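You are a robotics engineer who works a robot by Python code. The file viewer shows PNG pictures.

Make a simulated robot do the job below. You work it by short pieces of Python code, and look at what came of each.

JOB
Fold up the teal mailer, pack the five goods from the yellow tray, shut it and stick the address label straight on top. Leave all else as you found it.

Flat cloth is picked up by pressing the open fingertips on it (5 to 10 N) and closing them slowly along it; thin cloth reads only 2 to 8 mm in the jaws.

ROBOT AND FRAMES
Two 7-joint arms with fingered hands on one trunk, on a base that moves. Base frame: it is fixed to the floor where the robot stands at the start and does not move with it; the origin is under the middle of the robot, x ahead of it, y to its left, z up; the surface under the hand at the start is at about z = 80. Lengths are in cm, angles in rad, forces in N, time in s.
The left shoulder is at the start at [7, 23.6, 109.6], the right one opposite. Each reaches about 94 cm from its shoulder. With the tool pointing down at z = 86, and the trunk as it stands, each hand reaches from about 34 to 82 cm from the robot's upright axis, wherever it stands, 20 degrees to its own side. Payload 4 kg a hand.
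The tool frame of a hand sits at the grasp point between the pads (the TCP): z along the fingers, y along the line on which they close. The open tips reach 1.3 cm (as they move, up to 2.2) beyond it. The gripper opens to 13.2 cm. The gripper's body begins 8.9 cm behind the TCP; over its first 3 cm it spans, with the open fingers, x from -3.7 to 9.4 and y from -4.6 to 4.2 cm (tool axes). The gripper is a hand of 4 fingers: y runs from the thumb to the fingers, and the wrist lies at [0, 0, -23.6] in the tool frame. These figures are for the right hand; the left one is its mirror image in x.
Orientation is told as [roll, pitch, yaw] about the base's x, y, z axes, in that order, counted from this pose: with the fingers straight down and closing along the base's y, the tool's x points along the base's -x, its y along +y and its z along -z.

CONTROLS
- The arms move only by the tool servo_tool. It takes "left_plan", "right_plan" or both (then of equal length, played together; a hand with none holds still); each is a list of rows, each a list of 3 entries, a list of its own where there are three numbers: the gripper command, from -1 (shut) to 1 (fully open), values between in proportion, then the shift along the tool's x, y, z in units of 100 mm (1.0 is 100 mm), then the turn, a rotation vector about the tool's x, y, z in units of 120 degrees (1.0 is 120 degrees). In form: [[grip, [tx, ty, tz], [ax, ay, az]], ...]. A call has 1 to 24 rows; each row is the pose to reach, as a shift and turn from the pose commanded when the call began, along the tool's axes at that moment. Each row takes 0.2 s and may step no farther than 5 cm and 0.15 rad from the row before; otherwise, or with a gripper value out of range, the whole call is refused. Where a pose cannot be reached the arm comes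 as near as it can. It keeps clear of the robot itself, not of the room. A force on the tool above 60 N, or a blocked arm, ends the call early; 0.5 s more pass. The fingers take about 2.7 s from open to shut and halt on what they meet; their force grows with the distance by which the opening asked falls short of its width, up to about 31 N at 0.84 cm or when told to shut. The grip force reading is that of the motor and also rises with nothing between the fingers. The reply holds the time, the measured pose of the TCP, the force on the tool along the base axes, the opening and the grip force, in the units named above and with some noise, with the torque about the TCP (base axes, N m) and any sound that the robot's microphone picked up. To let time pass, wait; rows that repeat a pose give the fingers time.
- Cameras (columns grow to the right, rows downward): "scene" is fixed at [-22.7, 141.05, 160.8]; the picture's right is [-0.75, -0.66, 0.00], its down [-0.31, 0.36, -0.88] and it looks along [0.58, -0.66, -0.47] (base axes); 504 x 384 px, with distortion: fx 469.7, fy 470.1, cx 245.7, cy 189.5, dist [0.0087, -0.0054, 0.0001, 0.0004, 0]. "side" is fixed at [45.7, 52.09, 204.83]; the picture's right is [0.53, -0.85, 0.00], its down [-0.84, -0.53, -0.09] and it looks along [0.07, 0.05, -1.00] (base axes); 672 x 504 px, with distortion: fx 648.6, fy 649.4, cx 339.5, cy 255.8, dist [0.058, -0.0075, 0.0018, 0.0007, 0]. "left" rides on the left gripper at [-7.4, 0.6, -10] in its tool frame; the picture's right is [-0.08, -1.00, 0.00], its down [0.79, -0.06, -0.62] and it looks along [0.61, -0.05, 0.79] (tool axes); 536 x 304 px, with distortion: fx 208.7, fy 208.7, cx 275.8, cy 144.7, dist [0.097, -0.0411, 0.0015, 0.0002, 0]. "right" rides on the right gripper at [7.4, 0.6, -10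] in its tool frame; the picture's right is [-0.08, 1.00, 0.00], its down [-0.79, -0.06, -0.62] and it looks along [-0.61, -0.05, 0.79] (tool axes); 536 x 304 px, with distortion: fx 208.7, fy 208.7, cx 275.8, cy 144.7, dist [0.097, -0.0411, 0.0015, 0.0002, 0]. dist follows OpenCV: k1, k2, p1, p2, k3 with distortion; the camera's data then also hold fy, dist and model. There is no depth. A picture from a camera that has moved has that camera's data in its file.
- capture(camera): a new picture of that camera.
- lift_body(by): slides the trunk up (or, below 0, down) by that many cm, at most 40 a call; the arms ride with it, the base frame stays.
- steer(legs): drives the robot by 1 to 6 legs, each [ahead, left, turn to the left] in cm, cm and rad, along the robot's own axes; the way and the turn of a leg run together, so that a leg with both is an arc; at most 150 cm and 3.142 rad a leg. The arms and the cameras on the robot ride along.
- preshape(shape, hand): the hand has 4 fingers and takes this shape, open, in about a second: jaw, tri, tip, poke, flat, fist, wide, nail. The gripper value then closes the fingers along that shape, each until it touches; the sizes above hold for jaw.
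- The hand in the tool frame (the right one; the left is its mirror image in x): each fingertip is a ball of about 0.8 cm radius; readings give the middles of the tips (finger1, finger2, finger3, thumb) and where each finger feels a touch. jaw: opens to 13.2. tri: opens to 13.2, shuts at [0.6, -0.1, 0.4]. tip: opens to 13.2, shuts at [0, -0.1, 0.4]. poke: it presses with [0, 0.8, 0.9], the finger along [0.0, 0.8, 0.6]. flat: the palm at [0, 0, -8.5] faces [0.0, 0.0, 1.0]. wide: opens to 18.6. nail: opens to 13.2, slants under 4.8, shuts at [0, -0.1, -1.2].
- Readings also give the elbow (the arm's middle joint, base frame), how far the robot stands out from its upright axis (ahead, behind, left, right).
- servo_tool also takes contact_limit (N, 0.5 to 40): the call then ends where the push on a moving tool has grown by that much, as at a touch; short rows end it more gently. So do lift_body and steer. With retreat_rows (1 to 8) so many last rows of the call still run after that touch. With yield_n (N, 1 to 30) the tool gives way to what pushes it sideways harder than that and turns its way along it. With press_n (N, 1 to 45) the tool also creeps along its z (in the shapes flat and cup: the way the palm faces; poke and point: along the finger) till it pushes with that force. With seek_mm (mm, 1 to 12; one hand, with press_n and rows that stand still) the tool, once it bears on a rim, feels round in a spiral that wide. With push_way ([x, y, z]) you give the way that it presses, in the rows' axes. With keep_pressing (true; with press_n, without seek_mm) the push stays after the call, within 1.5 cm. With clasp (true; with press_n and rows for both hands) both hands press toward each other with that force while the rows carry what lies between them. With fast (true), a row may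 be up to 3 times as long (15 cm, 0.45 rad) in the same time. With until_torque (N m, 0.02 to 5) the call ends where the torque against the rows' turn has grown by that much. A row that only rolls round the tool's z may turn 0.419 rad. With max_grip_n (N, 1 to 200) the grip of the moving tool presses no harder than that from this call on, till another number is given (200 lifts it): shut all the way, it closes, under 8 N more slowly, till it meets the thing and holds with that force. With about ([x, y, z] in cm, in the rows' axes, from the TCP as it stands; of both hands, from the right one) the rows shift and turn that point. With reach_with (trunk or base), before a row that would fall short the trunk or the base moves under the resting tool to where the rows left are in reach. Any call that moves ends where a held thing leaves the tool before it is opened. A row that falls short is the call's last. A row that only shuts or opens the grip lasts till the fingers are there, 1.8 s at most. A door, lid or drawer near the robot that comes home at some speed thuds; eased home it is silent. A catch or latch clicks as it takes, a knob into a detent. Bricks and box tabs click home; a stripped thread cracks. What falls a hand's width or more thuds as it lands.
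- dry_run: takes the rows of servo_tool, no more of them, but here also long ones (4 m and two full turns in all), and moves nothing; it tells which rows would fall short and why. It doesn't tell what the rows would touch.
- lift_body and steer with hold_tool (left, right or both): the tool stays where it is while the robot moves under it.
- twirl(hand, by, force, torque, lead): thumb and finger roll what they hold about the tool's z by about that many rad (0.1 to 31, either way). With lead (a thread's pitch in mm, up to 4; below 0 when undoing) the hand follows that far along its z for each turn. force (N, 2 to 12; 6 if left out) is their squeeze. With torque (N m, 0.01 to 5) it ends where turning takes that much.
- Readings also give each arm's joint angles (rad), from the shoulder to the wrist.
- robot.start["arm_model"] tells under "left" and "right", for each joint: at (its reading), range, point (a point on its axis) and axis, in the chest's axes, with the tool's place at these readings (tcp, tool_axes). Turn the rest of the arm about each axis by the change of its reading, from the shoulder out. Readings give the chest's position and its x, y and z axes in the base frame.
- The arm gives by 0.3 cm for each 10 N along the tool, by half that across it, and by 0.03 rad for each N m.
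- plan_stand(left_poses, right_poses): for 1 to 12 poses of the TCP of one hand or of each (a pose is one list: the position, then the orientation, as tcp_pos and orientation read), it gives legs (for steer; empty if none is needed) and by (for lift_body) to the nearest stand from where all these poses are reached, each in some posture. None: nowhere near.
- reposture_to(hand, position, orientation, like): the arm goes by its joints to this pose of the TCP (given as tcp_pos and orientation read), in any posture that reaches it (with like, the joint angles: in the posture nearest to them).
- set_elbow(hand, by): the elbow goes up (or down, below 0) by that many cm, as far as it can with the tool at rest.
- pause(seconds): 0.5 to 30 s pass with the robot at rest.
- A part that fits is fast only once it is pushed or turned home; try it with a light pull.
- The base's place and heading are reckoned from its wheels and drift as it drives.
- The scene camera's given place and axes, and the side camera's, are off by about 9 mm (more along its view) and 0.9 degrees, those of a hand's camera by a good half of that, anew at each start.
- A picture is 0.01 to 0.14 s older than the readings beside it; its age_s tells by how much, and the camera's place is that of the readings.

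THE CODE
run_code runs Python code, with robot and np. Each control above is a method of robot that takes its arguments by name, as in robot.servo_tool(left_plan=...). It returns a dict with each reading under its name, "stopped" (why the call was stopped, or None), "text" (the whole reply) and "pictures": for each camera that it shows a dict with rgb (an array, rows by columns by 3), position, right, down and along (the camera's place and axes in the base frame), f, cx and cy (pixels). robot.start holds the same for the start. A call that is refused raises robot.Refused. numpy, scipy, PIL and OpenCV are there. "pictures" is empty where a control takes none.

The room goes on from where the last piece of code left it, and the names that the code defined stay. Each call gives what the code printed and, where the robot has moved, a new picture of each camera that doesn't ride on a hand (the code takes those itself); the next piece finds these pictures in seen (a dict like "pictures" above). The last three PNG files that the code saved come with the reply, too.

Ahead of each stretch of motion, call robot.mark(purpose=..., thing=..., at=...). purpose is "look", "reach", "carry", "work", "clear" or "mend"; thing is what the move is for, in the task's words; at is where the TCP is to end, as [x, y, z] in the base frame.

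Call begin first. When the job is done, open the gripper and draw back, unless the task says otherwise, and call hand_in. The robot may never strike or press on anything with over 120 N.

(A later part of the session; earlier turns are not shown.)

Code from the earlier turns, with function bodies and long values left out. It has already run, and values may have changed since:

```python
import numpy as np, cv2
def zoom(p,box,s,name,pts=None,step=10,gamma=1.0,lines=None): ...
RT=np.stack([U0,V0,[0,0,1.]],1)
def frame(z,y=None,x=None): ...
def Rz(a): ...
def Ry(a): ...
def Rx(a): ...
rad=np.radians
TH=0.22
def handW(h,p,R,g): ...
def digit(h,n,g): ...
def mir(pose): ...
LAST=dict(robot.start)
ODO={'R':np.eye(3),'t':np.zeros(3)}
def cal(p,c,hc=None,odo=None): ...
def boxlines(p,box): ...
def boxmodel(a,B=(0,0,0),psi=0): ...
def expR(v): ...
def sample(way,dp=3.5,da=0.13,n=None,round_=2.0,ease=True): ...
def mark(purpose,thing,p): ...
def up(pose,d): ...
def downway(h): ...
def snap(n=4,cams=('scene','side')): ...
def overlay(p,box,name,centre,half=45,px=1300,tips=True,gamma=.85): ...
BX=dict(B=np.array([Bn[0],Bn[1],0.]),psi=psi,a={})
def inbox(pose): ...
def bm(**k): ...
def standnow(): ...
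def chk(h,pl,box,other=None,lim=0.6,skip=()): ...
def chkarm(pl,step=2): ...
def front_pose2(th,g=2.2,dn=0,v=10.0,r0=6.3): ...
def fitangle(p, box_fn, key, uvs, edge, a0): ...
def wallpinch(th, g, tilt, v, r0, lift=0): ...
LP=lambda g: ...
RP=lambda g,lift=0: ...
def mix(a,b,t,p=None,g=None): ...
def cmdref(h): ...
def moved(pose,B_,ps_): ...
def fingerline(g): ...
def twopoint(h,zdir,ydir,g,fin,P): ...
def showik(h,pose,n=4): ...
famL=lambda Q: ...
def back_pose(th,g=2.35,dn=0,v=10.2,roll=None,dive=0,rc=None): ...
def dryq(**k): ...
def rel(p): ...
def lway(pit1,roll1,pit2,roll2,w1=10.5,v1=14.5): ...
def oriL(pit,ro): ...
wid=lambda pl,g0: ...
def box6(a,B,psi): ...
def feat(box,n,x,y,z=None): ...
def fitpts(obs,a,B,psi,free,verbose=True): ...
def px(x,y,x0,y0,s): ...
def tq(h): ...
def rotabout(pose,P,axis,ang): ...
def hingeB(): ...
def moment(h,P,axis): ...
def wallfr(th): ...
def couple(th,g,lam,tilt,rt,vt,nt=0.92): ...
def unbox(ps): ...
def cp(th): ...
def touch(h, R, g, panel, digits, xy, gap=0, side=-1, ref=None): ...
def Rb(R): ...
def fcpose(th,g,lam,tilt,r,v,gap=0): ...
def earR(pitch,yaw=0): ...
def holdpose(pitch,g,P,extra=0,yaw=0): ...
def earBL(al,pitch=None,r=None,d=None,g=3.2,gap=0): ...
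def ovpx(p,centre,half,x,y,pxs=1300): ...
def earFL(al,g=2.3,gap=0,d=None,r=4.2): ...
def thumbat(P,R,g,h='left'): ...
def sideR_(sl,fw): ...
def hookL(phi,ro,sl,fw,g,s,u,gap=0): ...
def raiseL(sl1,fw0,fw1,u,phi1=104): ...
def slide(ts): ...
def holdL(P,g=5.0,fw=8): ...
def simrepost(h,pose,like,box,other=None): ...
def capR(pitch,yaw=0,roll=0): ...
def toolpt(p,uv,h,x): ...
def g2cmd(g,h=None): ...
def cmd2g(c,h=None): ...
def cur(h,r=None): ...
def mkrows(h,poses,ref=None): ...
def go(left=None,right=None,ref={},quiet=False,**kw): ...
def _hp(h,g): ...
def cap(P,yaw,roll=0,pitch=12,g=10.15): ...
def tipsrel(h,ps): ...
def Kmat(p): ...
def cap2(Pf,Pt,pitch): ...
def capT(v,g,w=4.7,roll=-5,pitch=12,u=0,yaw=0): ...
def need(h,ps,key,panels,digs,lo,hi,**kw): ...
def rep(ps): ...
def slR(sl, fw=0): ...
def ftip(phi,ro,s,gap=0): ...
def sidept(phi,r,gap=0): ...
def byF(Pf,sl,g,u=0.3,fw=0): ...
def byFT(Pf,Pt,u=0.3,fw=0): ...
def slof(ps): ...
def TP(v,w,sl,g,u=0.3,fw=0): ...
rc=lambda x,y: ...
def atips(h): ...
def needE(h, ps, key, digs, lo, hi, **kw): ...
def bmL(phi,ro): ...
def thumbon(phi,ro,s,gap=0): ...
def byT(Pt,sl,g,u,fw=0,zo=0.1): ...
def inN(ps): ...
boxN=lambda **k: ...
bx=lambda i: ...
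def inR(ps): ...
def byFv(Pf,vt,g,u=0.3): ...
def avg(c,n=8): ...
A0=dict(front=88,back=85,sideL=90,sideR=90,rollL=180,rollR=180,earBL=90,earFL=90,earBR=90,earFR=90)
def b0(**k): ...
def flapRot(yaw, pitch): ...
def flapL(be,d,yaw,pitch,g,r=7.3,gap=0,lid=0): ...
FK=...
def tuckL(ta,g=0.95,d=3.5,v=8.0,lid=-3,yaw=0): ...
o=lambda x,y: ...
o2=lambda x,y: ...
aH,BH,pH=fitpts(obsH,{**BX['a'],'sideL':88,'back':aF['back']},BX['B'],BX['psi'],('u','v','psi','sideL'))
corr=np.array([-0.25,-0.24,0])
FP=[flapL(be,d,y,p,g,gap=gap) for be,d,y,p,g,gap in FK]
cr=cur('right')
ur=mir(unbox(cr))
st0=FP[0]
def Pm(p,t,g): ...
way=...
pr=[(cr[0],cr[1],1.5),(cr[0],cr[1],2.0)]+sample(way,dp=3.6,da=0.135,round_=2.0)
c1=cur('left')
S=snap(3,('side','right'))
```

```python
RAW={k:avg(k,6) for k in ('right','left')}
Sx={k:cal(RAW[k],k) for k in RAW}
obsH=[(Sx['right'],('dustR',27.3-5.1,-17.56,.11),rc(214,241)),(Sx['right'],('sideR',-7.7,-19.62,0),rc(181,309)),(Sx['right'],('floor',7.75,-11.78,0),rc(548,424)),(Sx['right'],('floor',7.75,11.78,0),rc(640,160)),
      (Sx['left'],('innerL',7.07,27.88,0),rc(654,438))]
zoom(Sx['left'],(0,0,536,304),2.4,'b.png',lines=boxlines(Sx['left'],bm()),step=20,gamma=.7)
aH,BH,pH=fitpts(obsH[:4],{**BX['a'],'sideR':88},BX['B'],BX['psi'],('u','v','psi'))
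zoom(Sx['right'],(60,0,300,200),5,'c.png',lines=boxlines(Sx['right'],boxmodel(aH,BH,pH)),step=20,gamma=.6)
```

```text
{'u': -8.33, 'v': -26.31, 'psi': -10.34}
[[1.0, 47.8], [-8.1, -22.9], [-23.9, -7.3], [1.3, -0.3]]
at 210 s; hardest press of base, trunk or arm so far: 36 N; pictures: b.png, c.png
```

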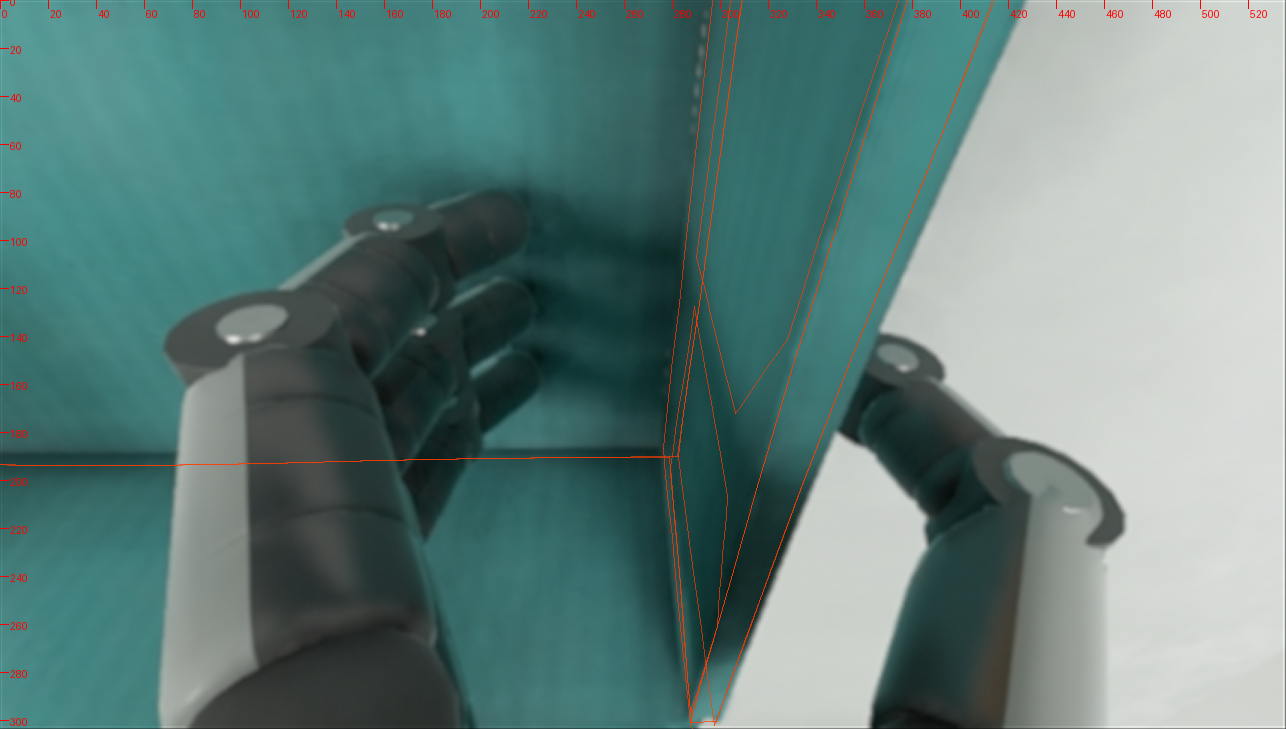

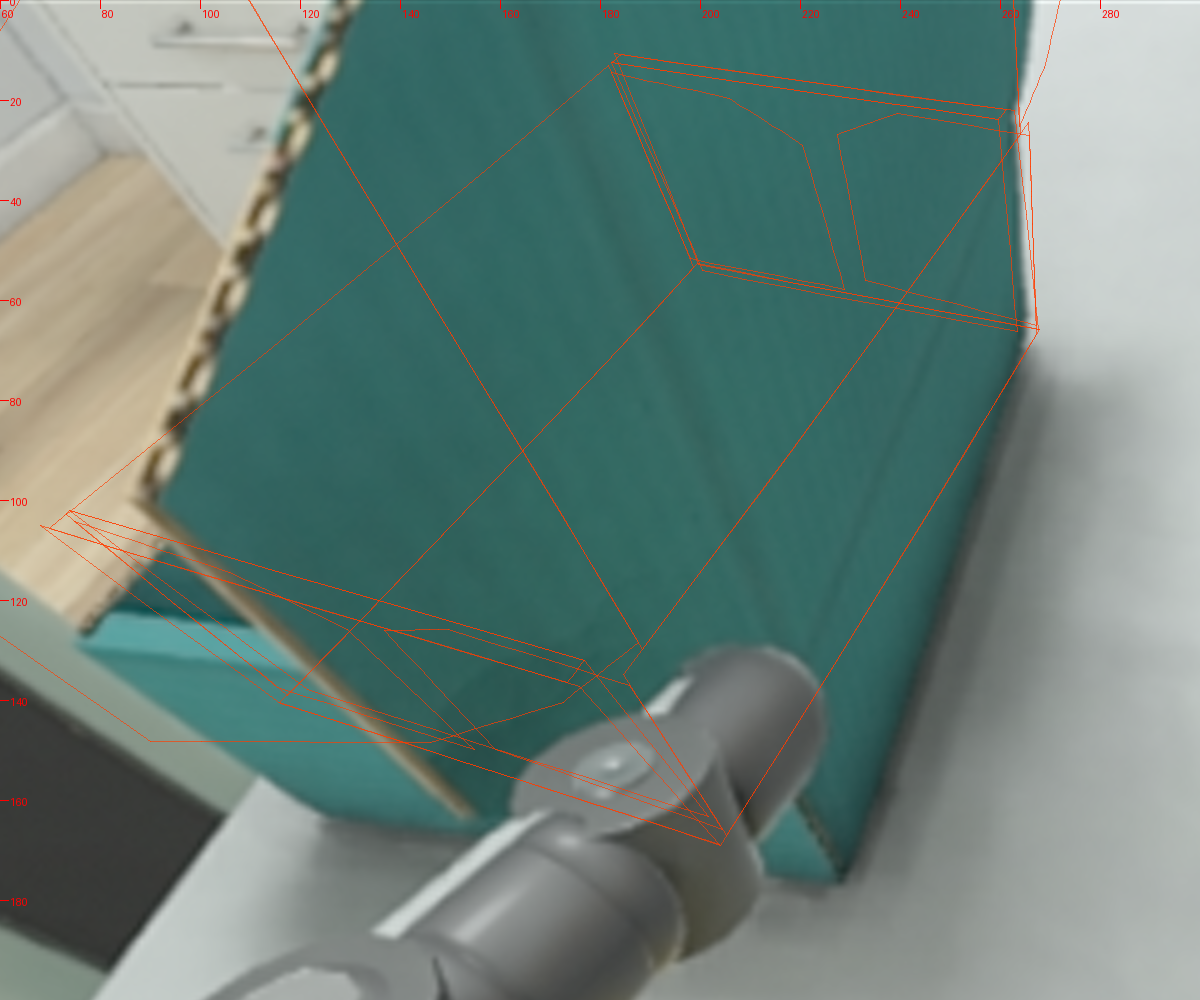

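```python
obsH[0]=(Sx['right'],('dustR',27.3,-17.56,.11),(89.3,100.2)); obsH[2]=(Sx['right'],('floor',7.75,-11.78,0),(228,176.2)); obsH[3]=(Sx['right'],('floor',7.75,11.78,0),(264.6,68))
obsH=obsH[:4]+[(Sx['right'],('floor',-7.75,-11.78,0),(124,163.5))]
aH,BH,pH=fitpts(obsH,{**BX['a'],'sideR':88},BX['B'],BX['psi'],('u','v','psi','back'))
print(BH-BX['B'])
zoom(Sx['right'],(60,0,300,200),5,'c.png',lines=boxlines(Sx['right'],boxmodel(aH,BH,pH)),step=20,gamma=.6)
```

```text
{'u': -6.92, 'v': -27.94, 'psi': -0.11, 'back': 86.06}
[[-0.0, 0.2], [-1.8, 1.0], [0.5, -0.5], [0.6, -1.6], [0.4, -1.7]]
[-0.649 -0.11   0.   ]
at 210 s; hardest press of base, trunk or arm so far: 36 N; pictures: c.png
```

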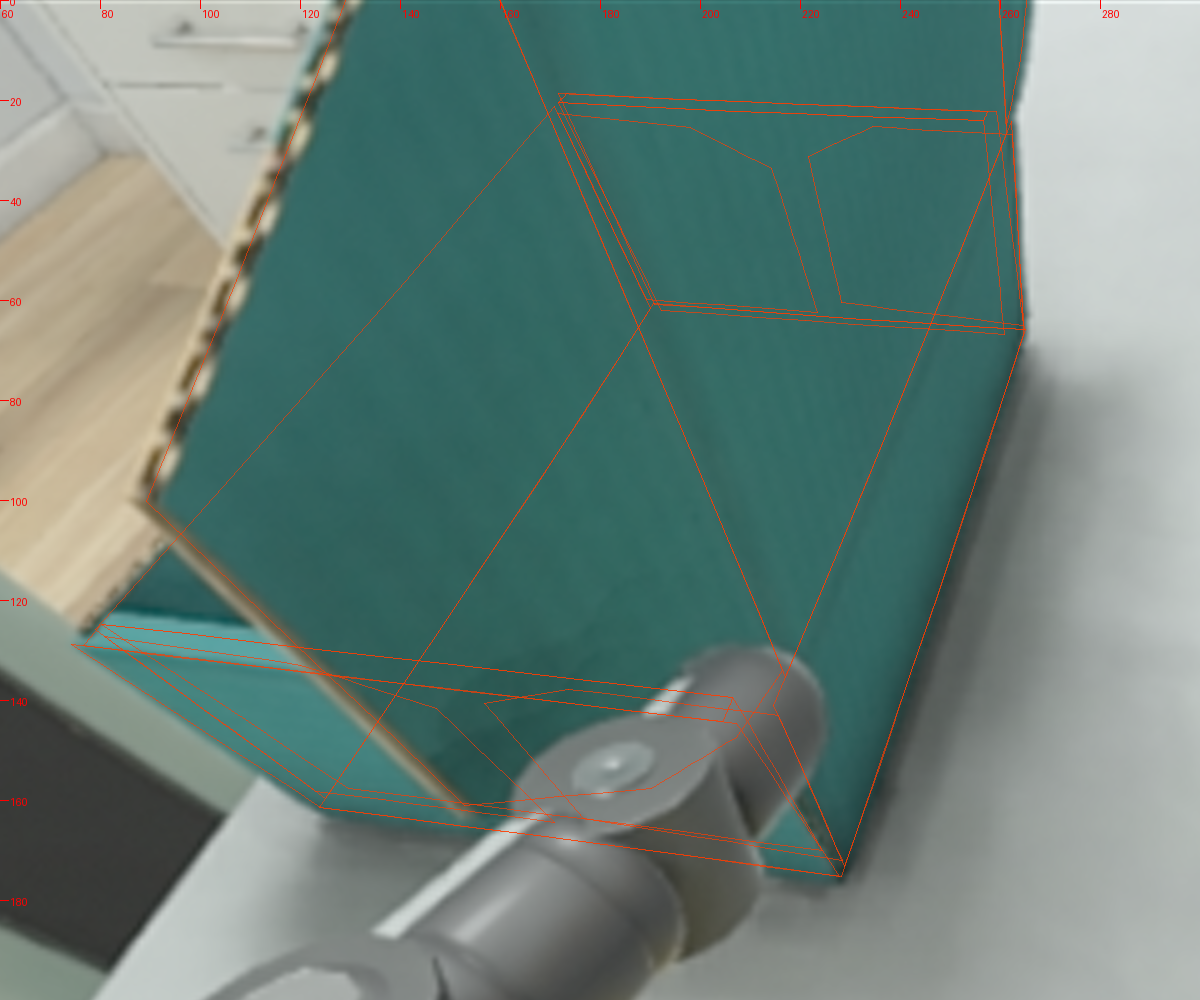

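```python
ODO['t']=ODO['t']+RT@np.array([0.5,0.1,0]); BX['B']=BH+[0.5,0.1,0]; BX['psi']=rad(0.0); BX['a'].update(back=86,sideR=88.5); A0.update(back=86); stand=standnow()
FK=[(0,5.6,12,18,3.6,0,0.3),(10,5.6,11,18,3.6,0,1.1),(25,5.6,9,18,3.6,0,1.4),(50,5.5,5,18,3.6,0,1.3),(75,5.3,0,18,3.6,0,0.7),(100,5.1,-3,18,3.6,0,0),(122,4.9,-3,18,3.6,0,0)]
FP=[up(flapL(be,d,y,p,g,gap=gap),[-s_,0,0]) for be,d,y,p,g,gap,s_ in FK]
pr=sample([cur('right')]+[inR(k) for k in FP],dp=1.3,da=0.1,round_=0.5); pr=[(p,R,3.6) for p,R,g in pr]
chk('right',pr,bm(dustR=120),handW('left',*cur('left')),lim=1.5,skip=(('th','dustR'),)); print(dryq(right=pr))
mark('work','right dust flap of the teal mailer',pr[-1][0])
r=go(right=pr,contact_limit=10)
BX['a'].update(dustR=122)
S=snap(3,('side','right'))
overlay(S['side'],bm(),'a.png',BX['B']+[3,-5,6],24)
zoom(S['right'],(0,0,536,304),2.4,'c.png',lines=boxlines(S['right'],bm()),step=20)
print(atips('left'),atips('right'))
```

```text
right 12 rows; near: [(1.1, 8, 'fcT', 'dustR'), (1.1, 8, 'fcT', 'lid'), (1.3, 9, 'fmT', 'dustR'), (1.3, 9, 'fmT', 'lid'), (1.5, 9, 'fc', 'dustR'), (1.5, 9, 'fc', 'lid')]
every row is in reach
t 215.6 stopped: None
  left T [ -4.81 -17.13   1.98] z [ 0.    0.06 -1.  ] F [-1.7  3.6 19.8] open 6.73 gf 0.1 q [ 2.06  0.47 -2.12  1.92 -1.19  0.29  1.4 ] elb [-17.   5.  44.]
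  right T [  1.32 -37.54  15.65] z [ 0.04  0.95 -0.31] F [-1.3 -2.6  0.8] open 5.46 gf 0.2 q [ 1.08  0.82 -0.9   1.67 -0.95  0.58  2.53] elb [-27. -79.  20.]
  > left_touch: [[-2.38, 4.41, 1.33], [-0.12, 4.38, 1.42], [2.15, 4.37, 1.41], -]
  > right_touch: [-, -, -, [0.24, -3.16, 1.12]]
  > right joints allow a turn about the tool's z of: [0.524, -6.109]
  > hardest press of base, trunk or arm so far: 36 N
  > stops so far: 1
[[-0.75, 6.65, 1.28], [1.58, 6.54, 1.24], [3.87, 6.54, 1.17], [1.64, 15.01, 1.96]] [[11.46, -8.61, 17.64], [11.29, -9.41, 15.47], [11.19, -10.13, 13.28], [4.16, -9.27, 15.6]]
at 216 s; hardest press of base, trunk or arm so far: 36 N; pictures: scene, side, a.png, c.png
```

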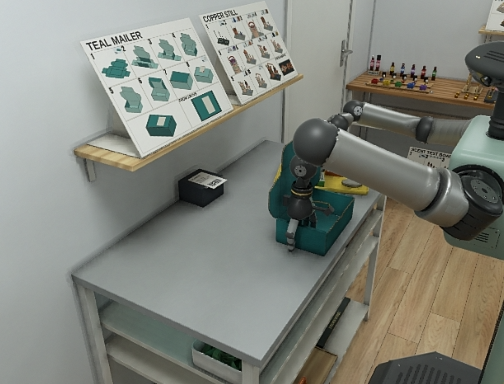

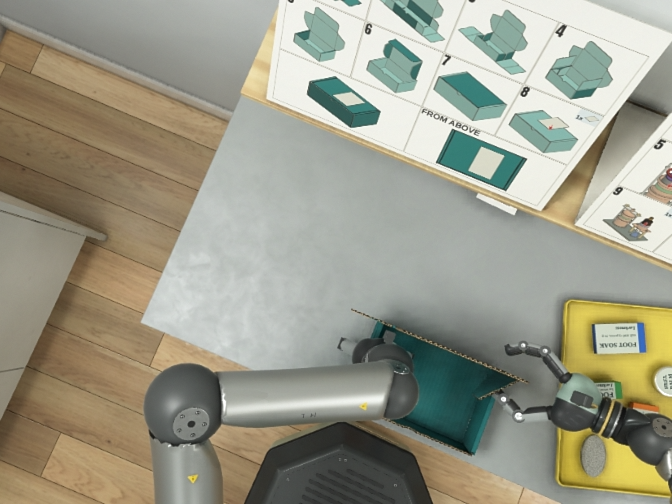

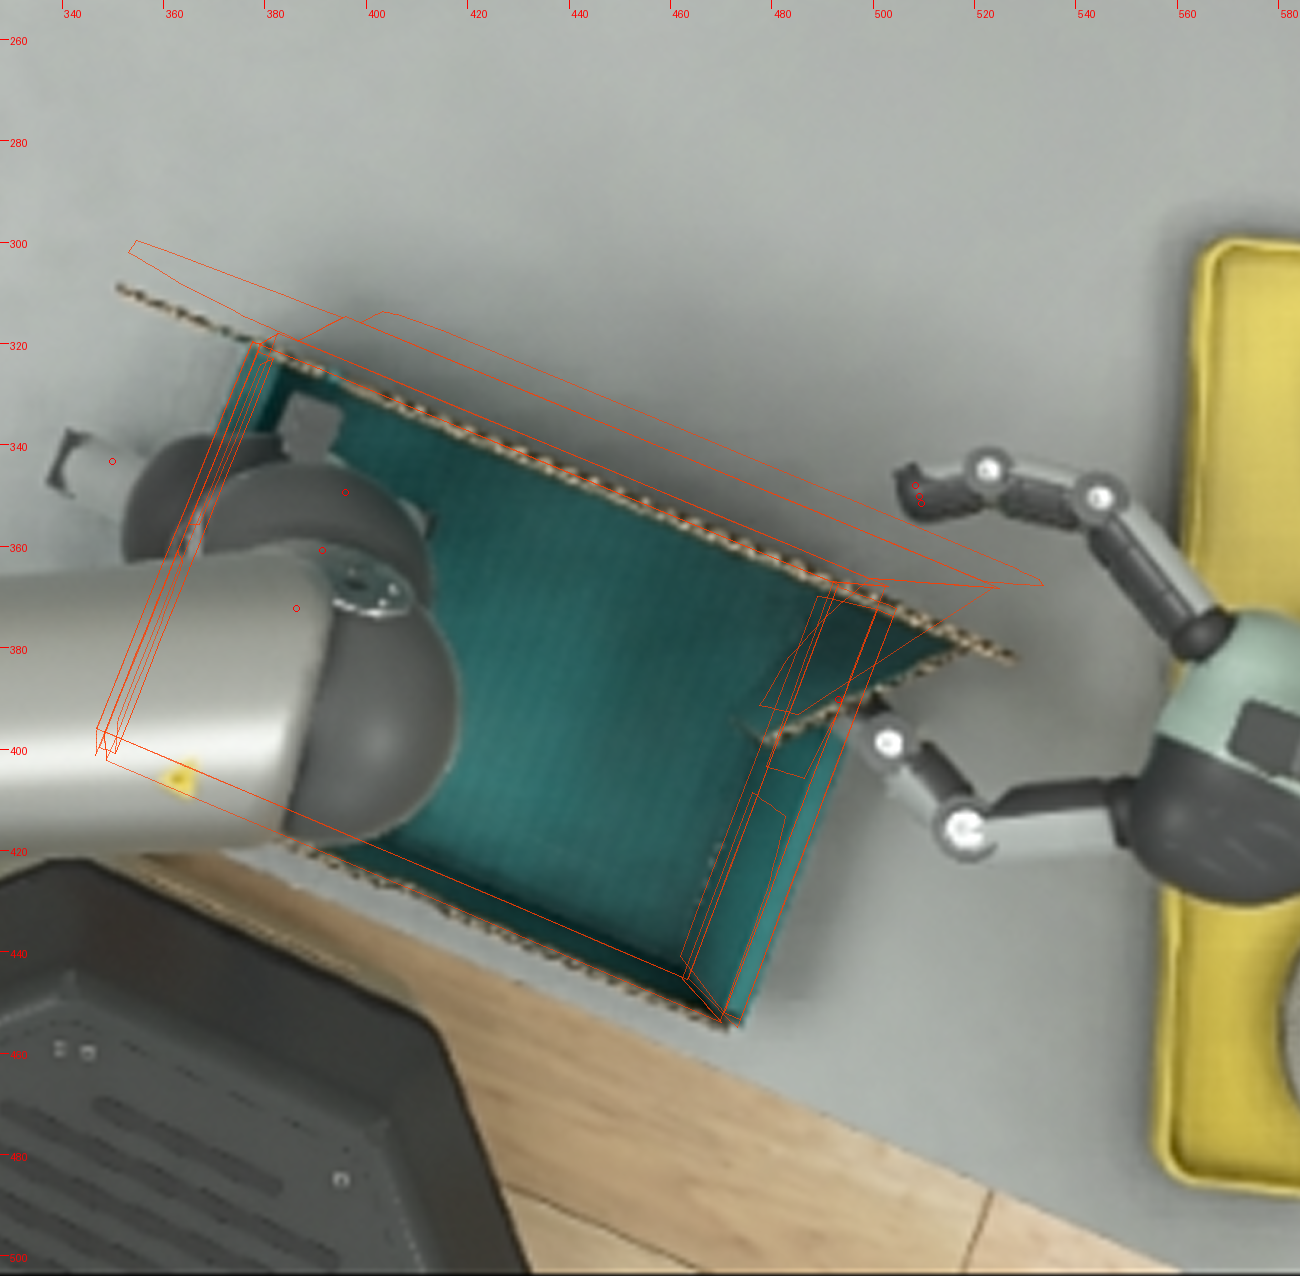

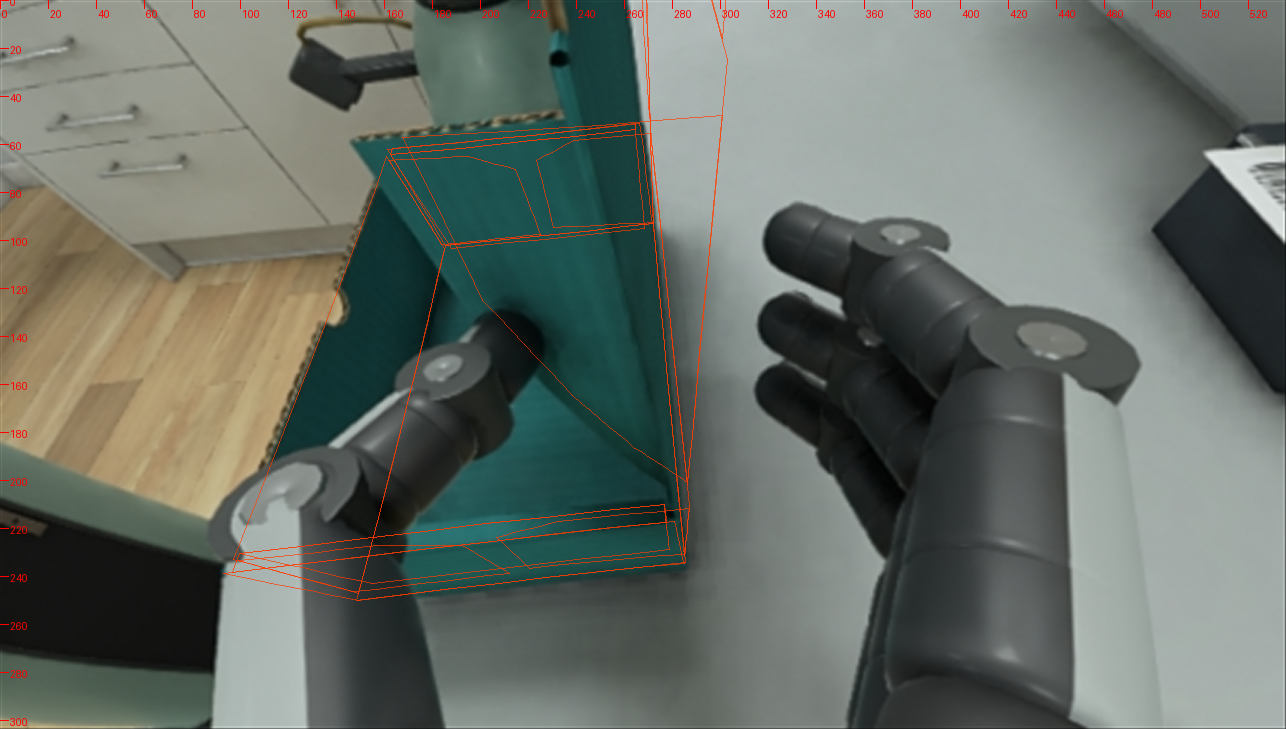

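```python
c1=cur('right'); R_=flapRot(-3,18)
def thL(u,v,w,g): return inR((np.array([u,v,w])-R_@digit('left','th',g),R_,g))
pr=[thL(*x) for x in ((4.25,8.5,15.6,3.3),(4.6,7.6,15.6,2.8),(5.1,6.9,15.5,2.3),(5.7,6.5,15.5,1.8),(6.3,6.3,15.4,1.35),(6.5,6.25,15.4,1.15),(6.5,6.25,15.4,1.15))]
mark('work','right dust flap of the teal mailer',pr[-1][0])
r=go(right=pr,max_grip_n=8)
BX['a'].update(dustR=175,back=89,lid=1)
S=snap(3,('side','right'))
overlay(S['side'],bm(),'a.png',BX['B']+[3,-5,6],24)
zoom(S['right'],(0,0,536,304),2.4,'c.png',lines=boxlines(S['right'],bm()),step=20)
print(atips('left'),atips('right'),LAST['right_fingertips'])
```

```text
t 218.8 stopped: None
  left T [ -4.81 -17.13   2.  ] z [ 0.    0.06 -1.  ] F [-2.2  2.2 20.1] open 6.74 gf 0.1 q [ 2.06  0.48 -2.12  1.91 -1.19  0.29  1.4 ] elb [-17.   5.  44.]
  right T [  1.51 -34.46  15.53] z [ 0.06  0.95 -0.31] F [0.5 1.1 1.1] open 2.01 gf 7.9 q [ 1.07  0.77 -0.9   1.7  -0.93  0.5   2.56] elb [-26. -78.  19.]
  > left_touch: [[-2.35, 4.43, 1.42], [-0.06, 4.33, 1.39], [2.21, 4.38, 1.44], -]
  > right_touch: [[2.33, 1.11, 0.39], [-0.01, 0.99, 0.4], -, [-0.01, -0.68, 0.5]]
  > right joints allow a turn about the tool's z of: [0.524, -6.283]
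  > hardest press of base, trunk or arm so far: 36 N
  > stops so far: 1
[[-0.76, 6.65, 1.31], [1.57, 6.54, 1.27], [3.86, 6.53, 1.2], [1.64, 15.01, 1.97]] [[9.78, -5.54, 17.65], [9.56, -6.31, 15.39], [9.47, -7.11, 13.3], [6.43, -6.45, 15.42]] [[2.37, 1.8, 0.48], [-0.02, 1.61, 0.43], [-2.25, 1.55, 0.31], [-0.07, -1.51, 0.12]]
at 220 s; hardest press of base, trunk or arm so far: 36 N; pictures: scene, side, a.png, c.png
```

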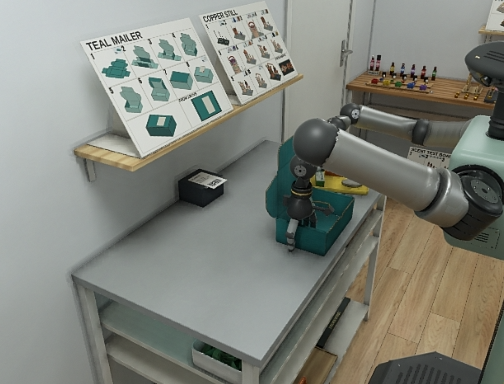

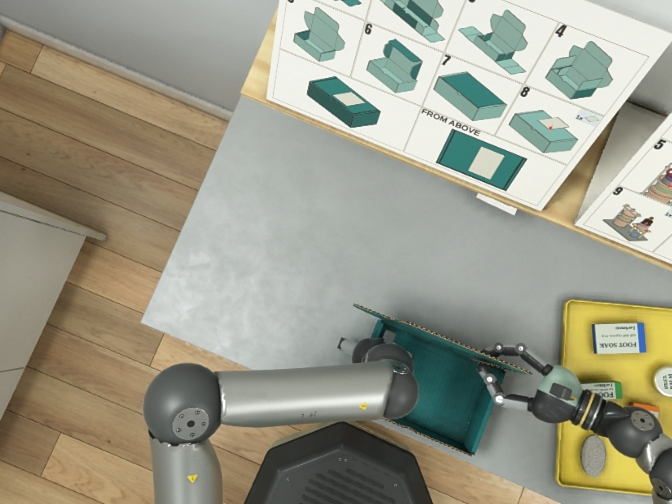

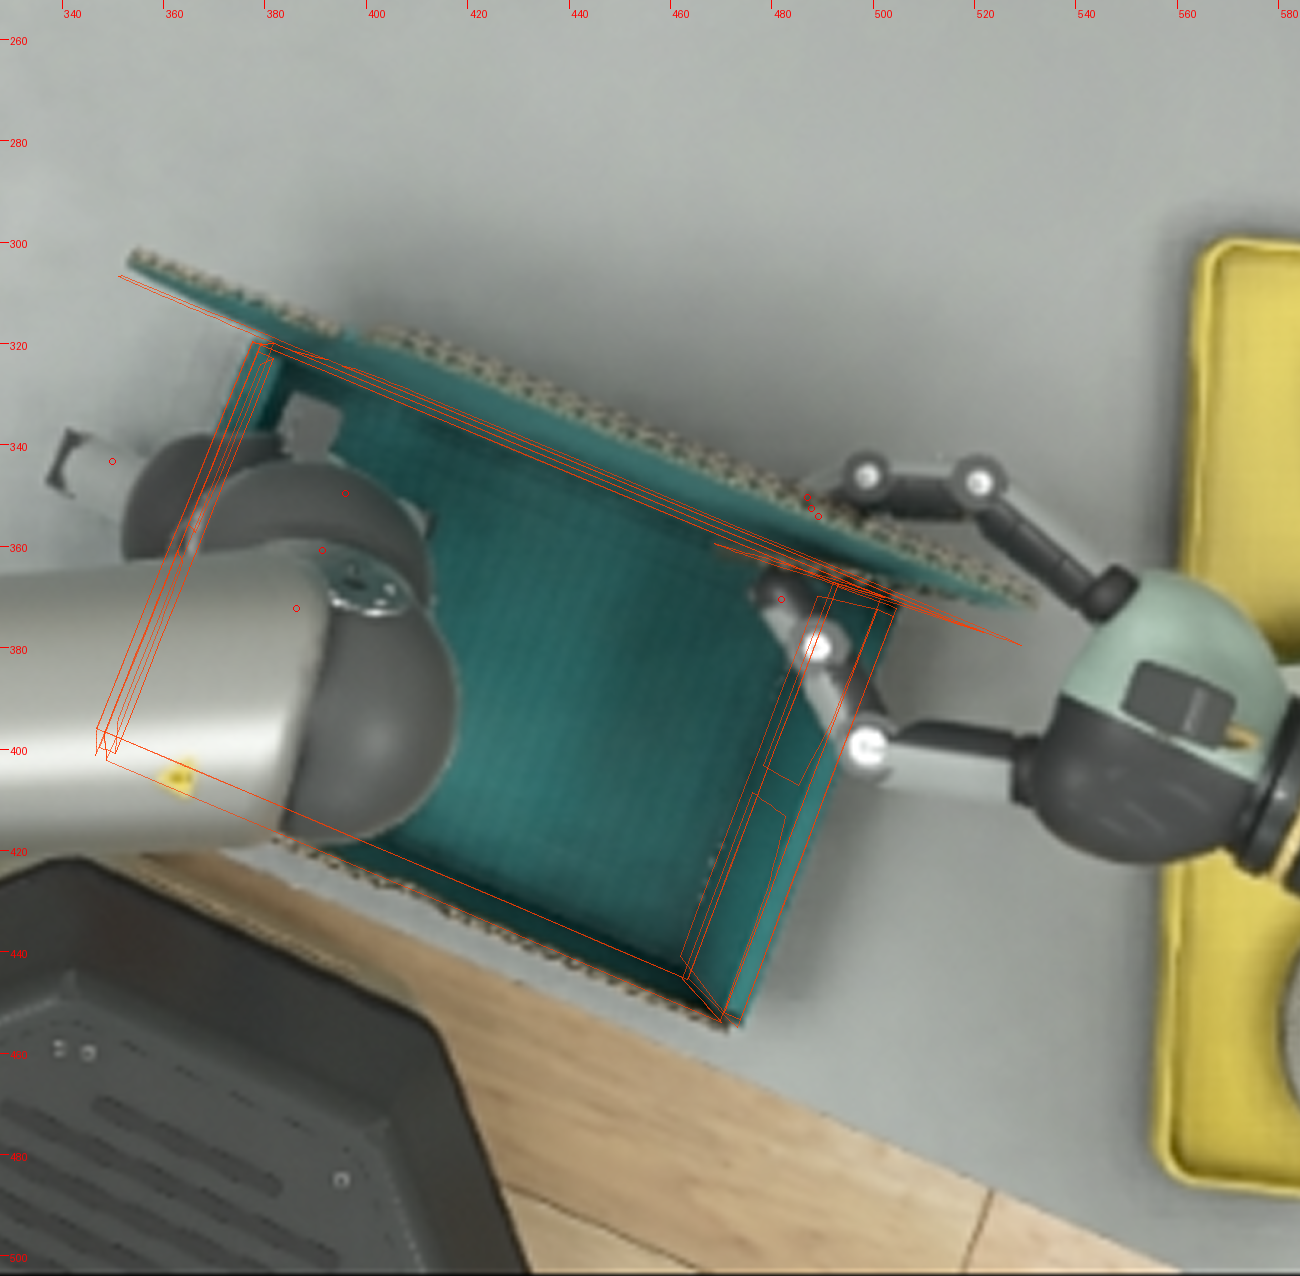

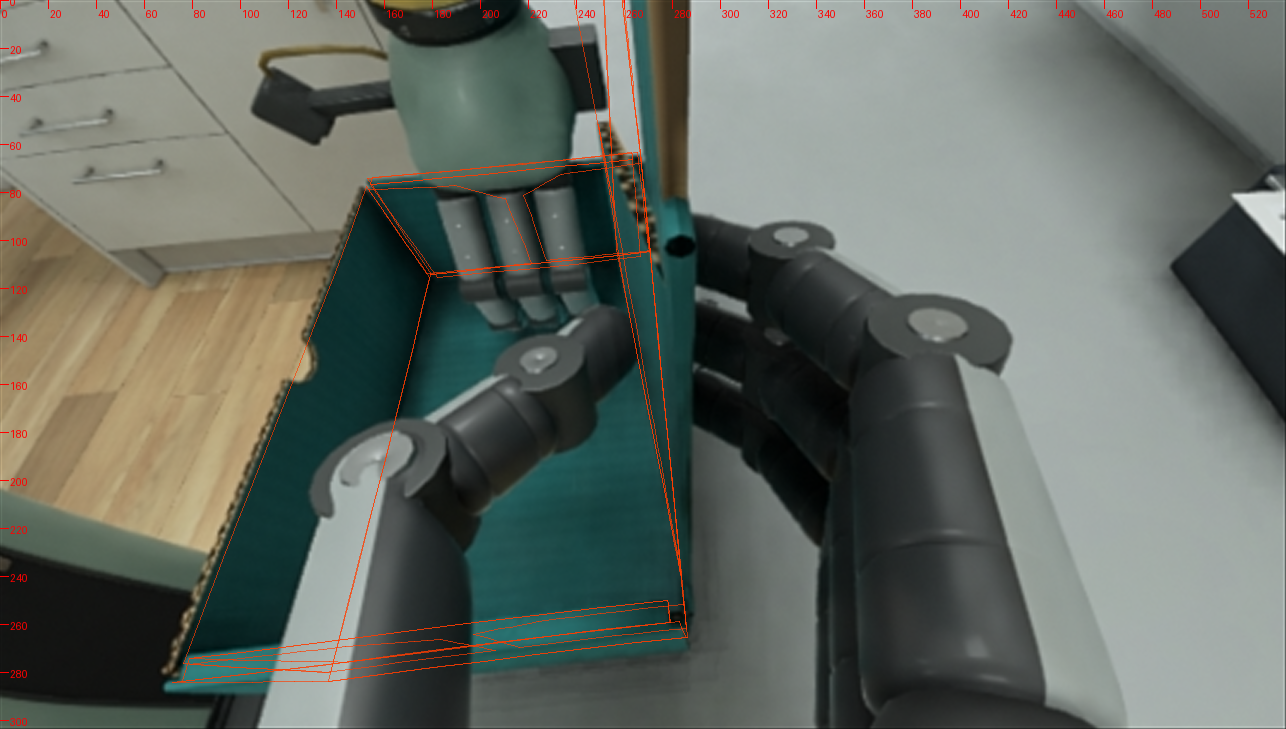

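```python
c1=cur('right'); c1=(c1[0],c1[1],0.8)
r=go(right=[c1,c1],max_grip_n=13)
print(atips('right'),LAST['right_fingertips'])
S=snap(4,('side','right','scene'))
zoom(S['right'],(0,0,536,304),2.4,'c.png',step=20)
```

```text
t 220.3 stopped: None
  left T [ -4.8  -17.15   2.  ] z [ 0.    0.06 -1.  ] F [-2.5  2.5 21. ] open 6.73 gf 0.2 q [ 2.06  0.48 -2.12  1.92 -1.19  0.29  1.4 ] elb [-17.   5.  44.]
  right T [  1.52 -34.45  15.53] z [ 0.06  0.95 -0.31] F [ 1.9 -0.4 -0.5] open 1.1 gf 12.9 q [ 1.07  0.76 -0.9   1.7  -0.93  0.5   2.55] elb [-26. -78.  19.]
  > left_mean force: [-2.6, 1.86, 20.77]
  > left_touch: [[-2.37, 4.37, 1.35], [-0.11, 4.22, 1.41], [2.22, 4.22, 1.44], -]
  > right_mean force: [0.87, 0.43, 0.43]
  > right_touch: [[2.33, 0.62, 0.32], [-0.02, 0.64, 0.36], [-2.3, 0.6, 0.46], [0.03, -0.43, 0.37]]
  > right joints allow a turn about the tool's z of: [0.524, -6.283]
  > hardest press of base, trunk or arm so far: 36 N
  > stops so far: 1
[[9.13, -5.61, 17.63], [9.18, -6.32, 15.44], [9.15, -6.98, 13.2], [6.85, -6.4, 15.5]] [[2.32, 1.14, 0.37], [0.02, 1.22, 0.38], [-2.32, 1.21, 0.44], [0.03, -1.11, 0.15]]
at 220 s; hardest press of base, trunk or arm so far: 36 N; pictures: scene, side, c.png
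```

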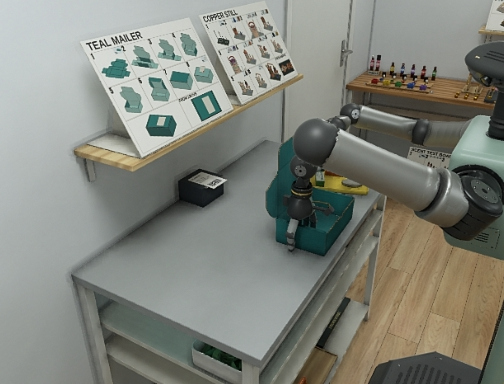

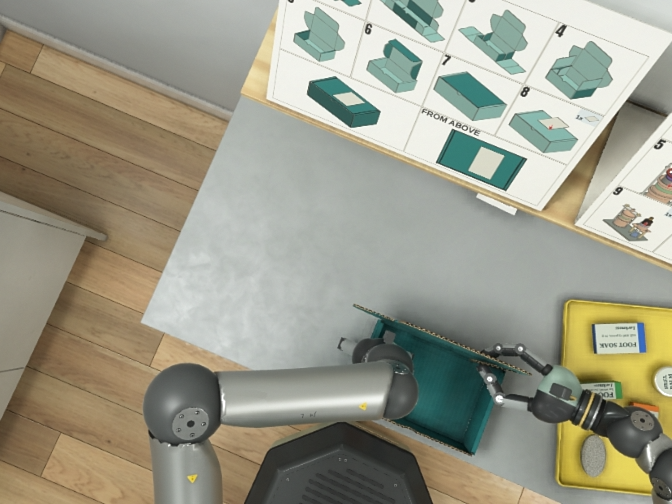

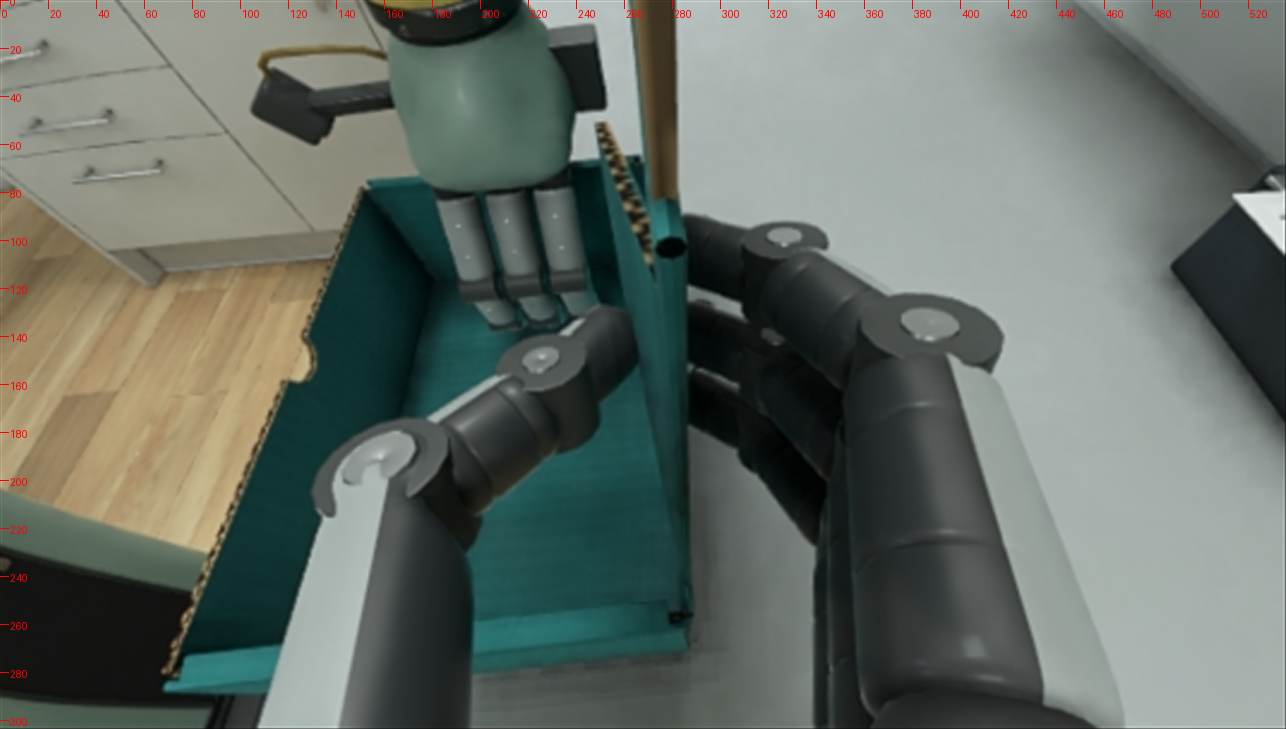

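```python
BX['a'].update(dustR=90,back=88,lid=0); A0.update(back=88)
def downR(yaw=0,tilt=0): # right hand, T axes: y=+v turned by yaw, leaning to the camera side by tilt
    return Rz(rad(yaw))@Ry(-rad(tilt))@frame([0,0,-1],y=[0,1,0])
print(downR(0,10).round(2))
cr=cur('right'); cr=(cr[0],cr[1],1.2)
look=(np.array([3.5,-63.5,14.5]),downR(0,0),4.3)
w1=(cr[0]+[-0.3,-1.2,0],cr[1],2.4); w2=(cr[0]+[-0.8,-7.5,0],cr[1],3.4); w3=mix(cr,look,0.35,p=[1.0,-50,15.8],g=4.0)
pr=[(cr[0],cr[1],1.7)]+sample([(cr[0],cr[1],1.7),w1,w2,w3,look],dp=4.0,da=0.135,round_=2.5)
cl=cmdref('left'); ul=unbox(cl)
def tuckL(ta,g=0.95,d=3.6,v=8.0,lid=0,yaw=0,lead=0):
    M=b0(tuck=ta,lid=lid)['tuck'][0]; P=M[:3,:3]@np.array([30.37+d,v,TH/2])+M[:3,3]
    R=frame([0,-1,0],y=-M[:3,2]); R=R@Rx(rad(lead))@Ry(rad(yaw)); return (P-R@np.array([0,-.1,.45]),R,g)
wait=tuckL(0,g=2.6,v=18)
wl=[cl,inbox((ul[0]+[0,0.2,5],ul[1],4.0)),inbox(mix(ul,wait,0.15,p=[0.3,12.5,14],g=3.4)),inbox(mix(ul,wait,0.55,p=[1.5,20,22],g=2.8)),inbox(mix(ul,wait,0.9,p=[7,20.5,26.5],g=2.6)),inbox(wait)]
n=max(len(pr),len(sample(wl,dp=4,da=0.135))); pl_=sample(wl,n=n,round_=2.5); pr=pr+[pr[-1]]*(n-len(pr))
chk('right',pr[3:],bm(),None,lim=1.5); chk('left',pl_,bm(),None,lim=2); print(n,dryq(left=pl_,right=pr))
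```

```text
[[-0.98  0.    0.17]
 [ 0.    1.    0.  ]
 [-0.17  0.   -0.98]]
right 17 rows; near: [(-0.8, 0, 'thT', 'dustR'), (-0.5, 0, 'th', 'dustR'), (1.1, 0, 'fcT', 'lid'), (1.2, 0, 'fcT', 'dustR'), (1.2, 0, 'fmT', 'dustR'), (1.2, 0, 'fmT', 'lid'), (1.4, 0, 'fc', 'dustR'), (1.4, 0, 'fc', 'lid'), (1.4, 0, 'foT', 'dustR'), (1.4, 0, 'foT', 'lid')]
left 20 rows; near: [(1.0, 7, 'fo', 'dustL'), (1.1, 0, 'pod', 'dustL'), (1.1, 0, 'pod', 'lid'), (1.3, 0, 'fcT', 'floor'), (1.3, 0, 'fmT', 'floor'), (1.3, 0, 'foT', 'floor'), (1.5, 0, 'fcT', 'table'), (1.5, 0, 'fmT', 'table'), (1.5, 0, 'foT', 'table'), (1.9, 0, 'fc', 'floor')]
20 every row is in reach
at 220 s; hardest press of base, trunk or arm so far: 36 N; pictures: scene, side
```

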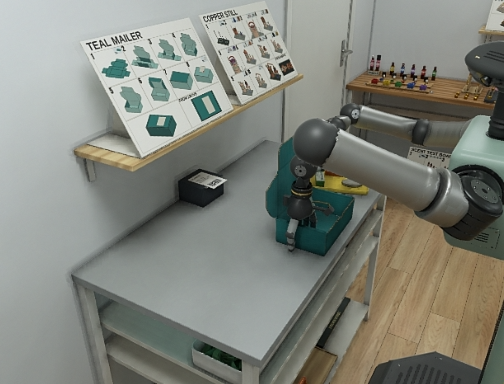

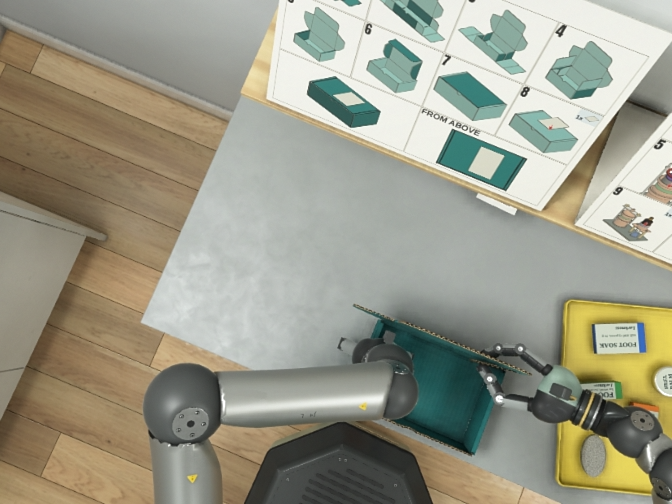

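```python
pr=[(cr[0],cr[1],1.7)]+sample([(cr[0],cr[1],1.7),w1,w2,w3,look],dp=4.0,da=0.135,round_=2.5)
mark('clear','right dust flap of the teal mailer',pr[4][0])
r=go(right=pr[:5],quiet=True)
cl=cmdref('left'); wl[0]=cl
wl[3]=inbox(mix(ul,wait,0.55,p=[0.8,20,22.5],g=2.8))
pl_=sample(wl,n=20,round_=2.5); pr2=sample([cur('right'),w3,look],n=16,round_=2.5); pr2+=[pr2[-1]]*4
mark('reach','heel balm tin in the yellow tray',[11.6,-69.9,1.8])
r=go(left=pl_,right=pr2,ref={'left':cl})
S=snap(5,('side','right','scene','left'))
overlay(S['side'],bm(),'a.png',BX['B']+[3,0,6],24)
zoom(S['right'],(0,0,536,304),2.4,'c.png',step=20)
zoom(S['left'],(0,0,536,304),2.4,'b.png',lines=boxlines(S['left'],bm()),step=20)
```

```text
t 228.0 stopped: None
  left T [ 2.12 -9.82 26.31] z [ 0.01 -1.   -0.02] F [0.  0.7 0.6] open 3.67 gf 0.1 q [ 1.06  1.18 -0.85  1.57 -0.72  1.13  2.66] elb [-31.  23.  24.]
  right T [  3.57 -63.61  14.71] z [-0.  0. -1.] F [ 0.4 -0.8  0.2] open 6.87 gf 0.0 q [ 2.34  0.5  -2.46  1.44 -1.21  0.7   0.72] elb [-26. -71.  50.]
  > left joints allow a turn about the tool's z of: [6.283, -0.698]
  > right joints allow a turn about the tool's z of: [2.269, -3.665]
  > hardest press of base, trunk or arm so far: 36 N
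  > stops so far: 1
at 228 s; hardest press of base, trunk or arm so far: 36 N; pictures: scene, side, a.png, c.png, b.png
```

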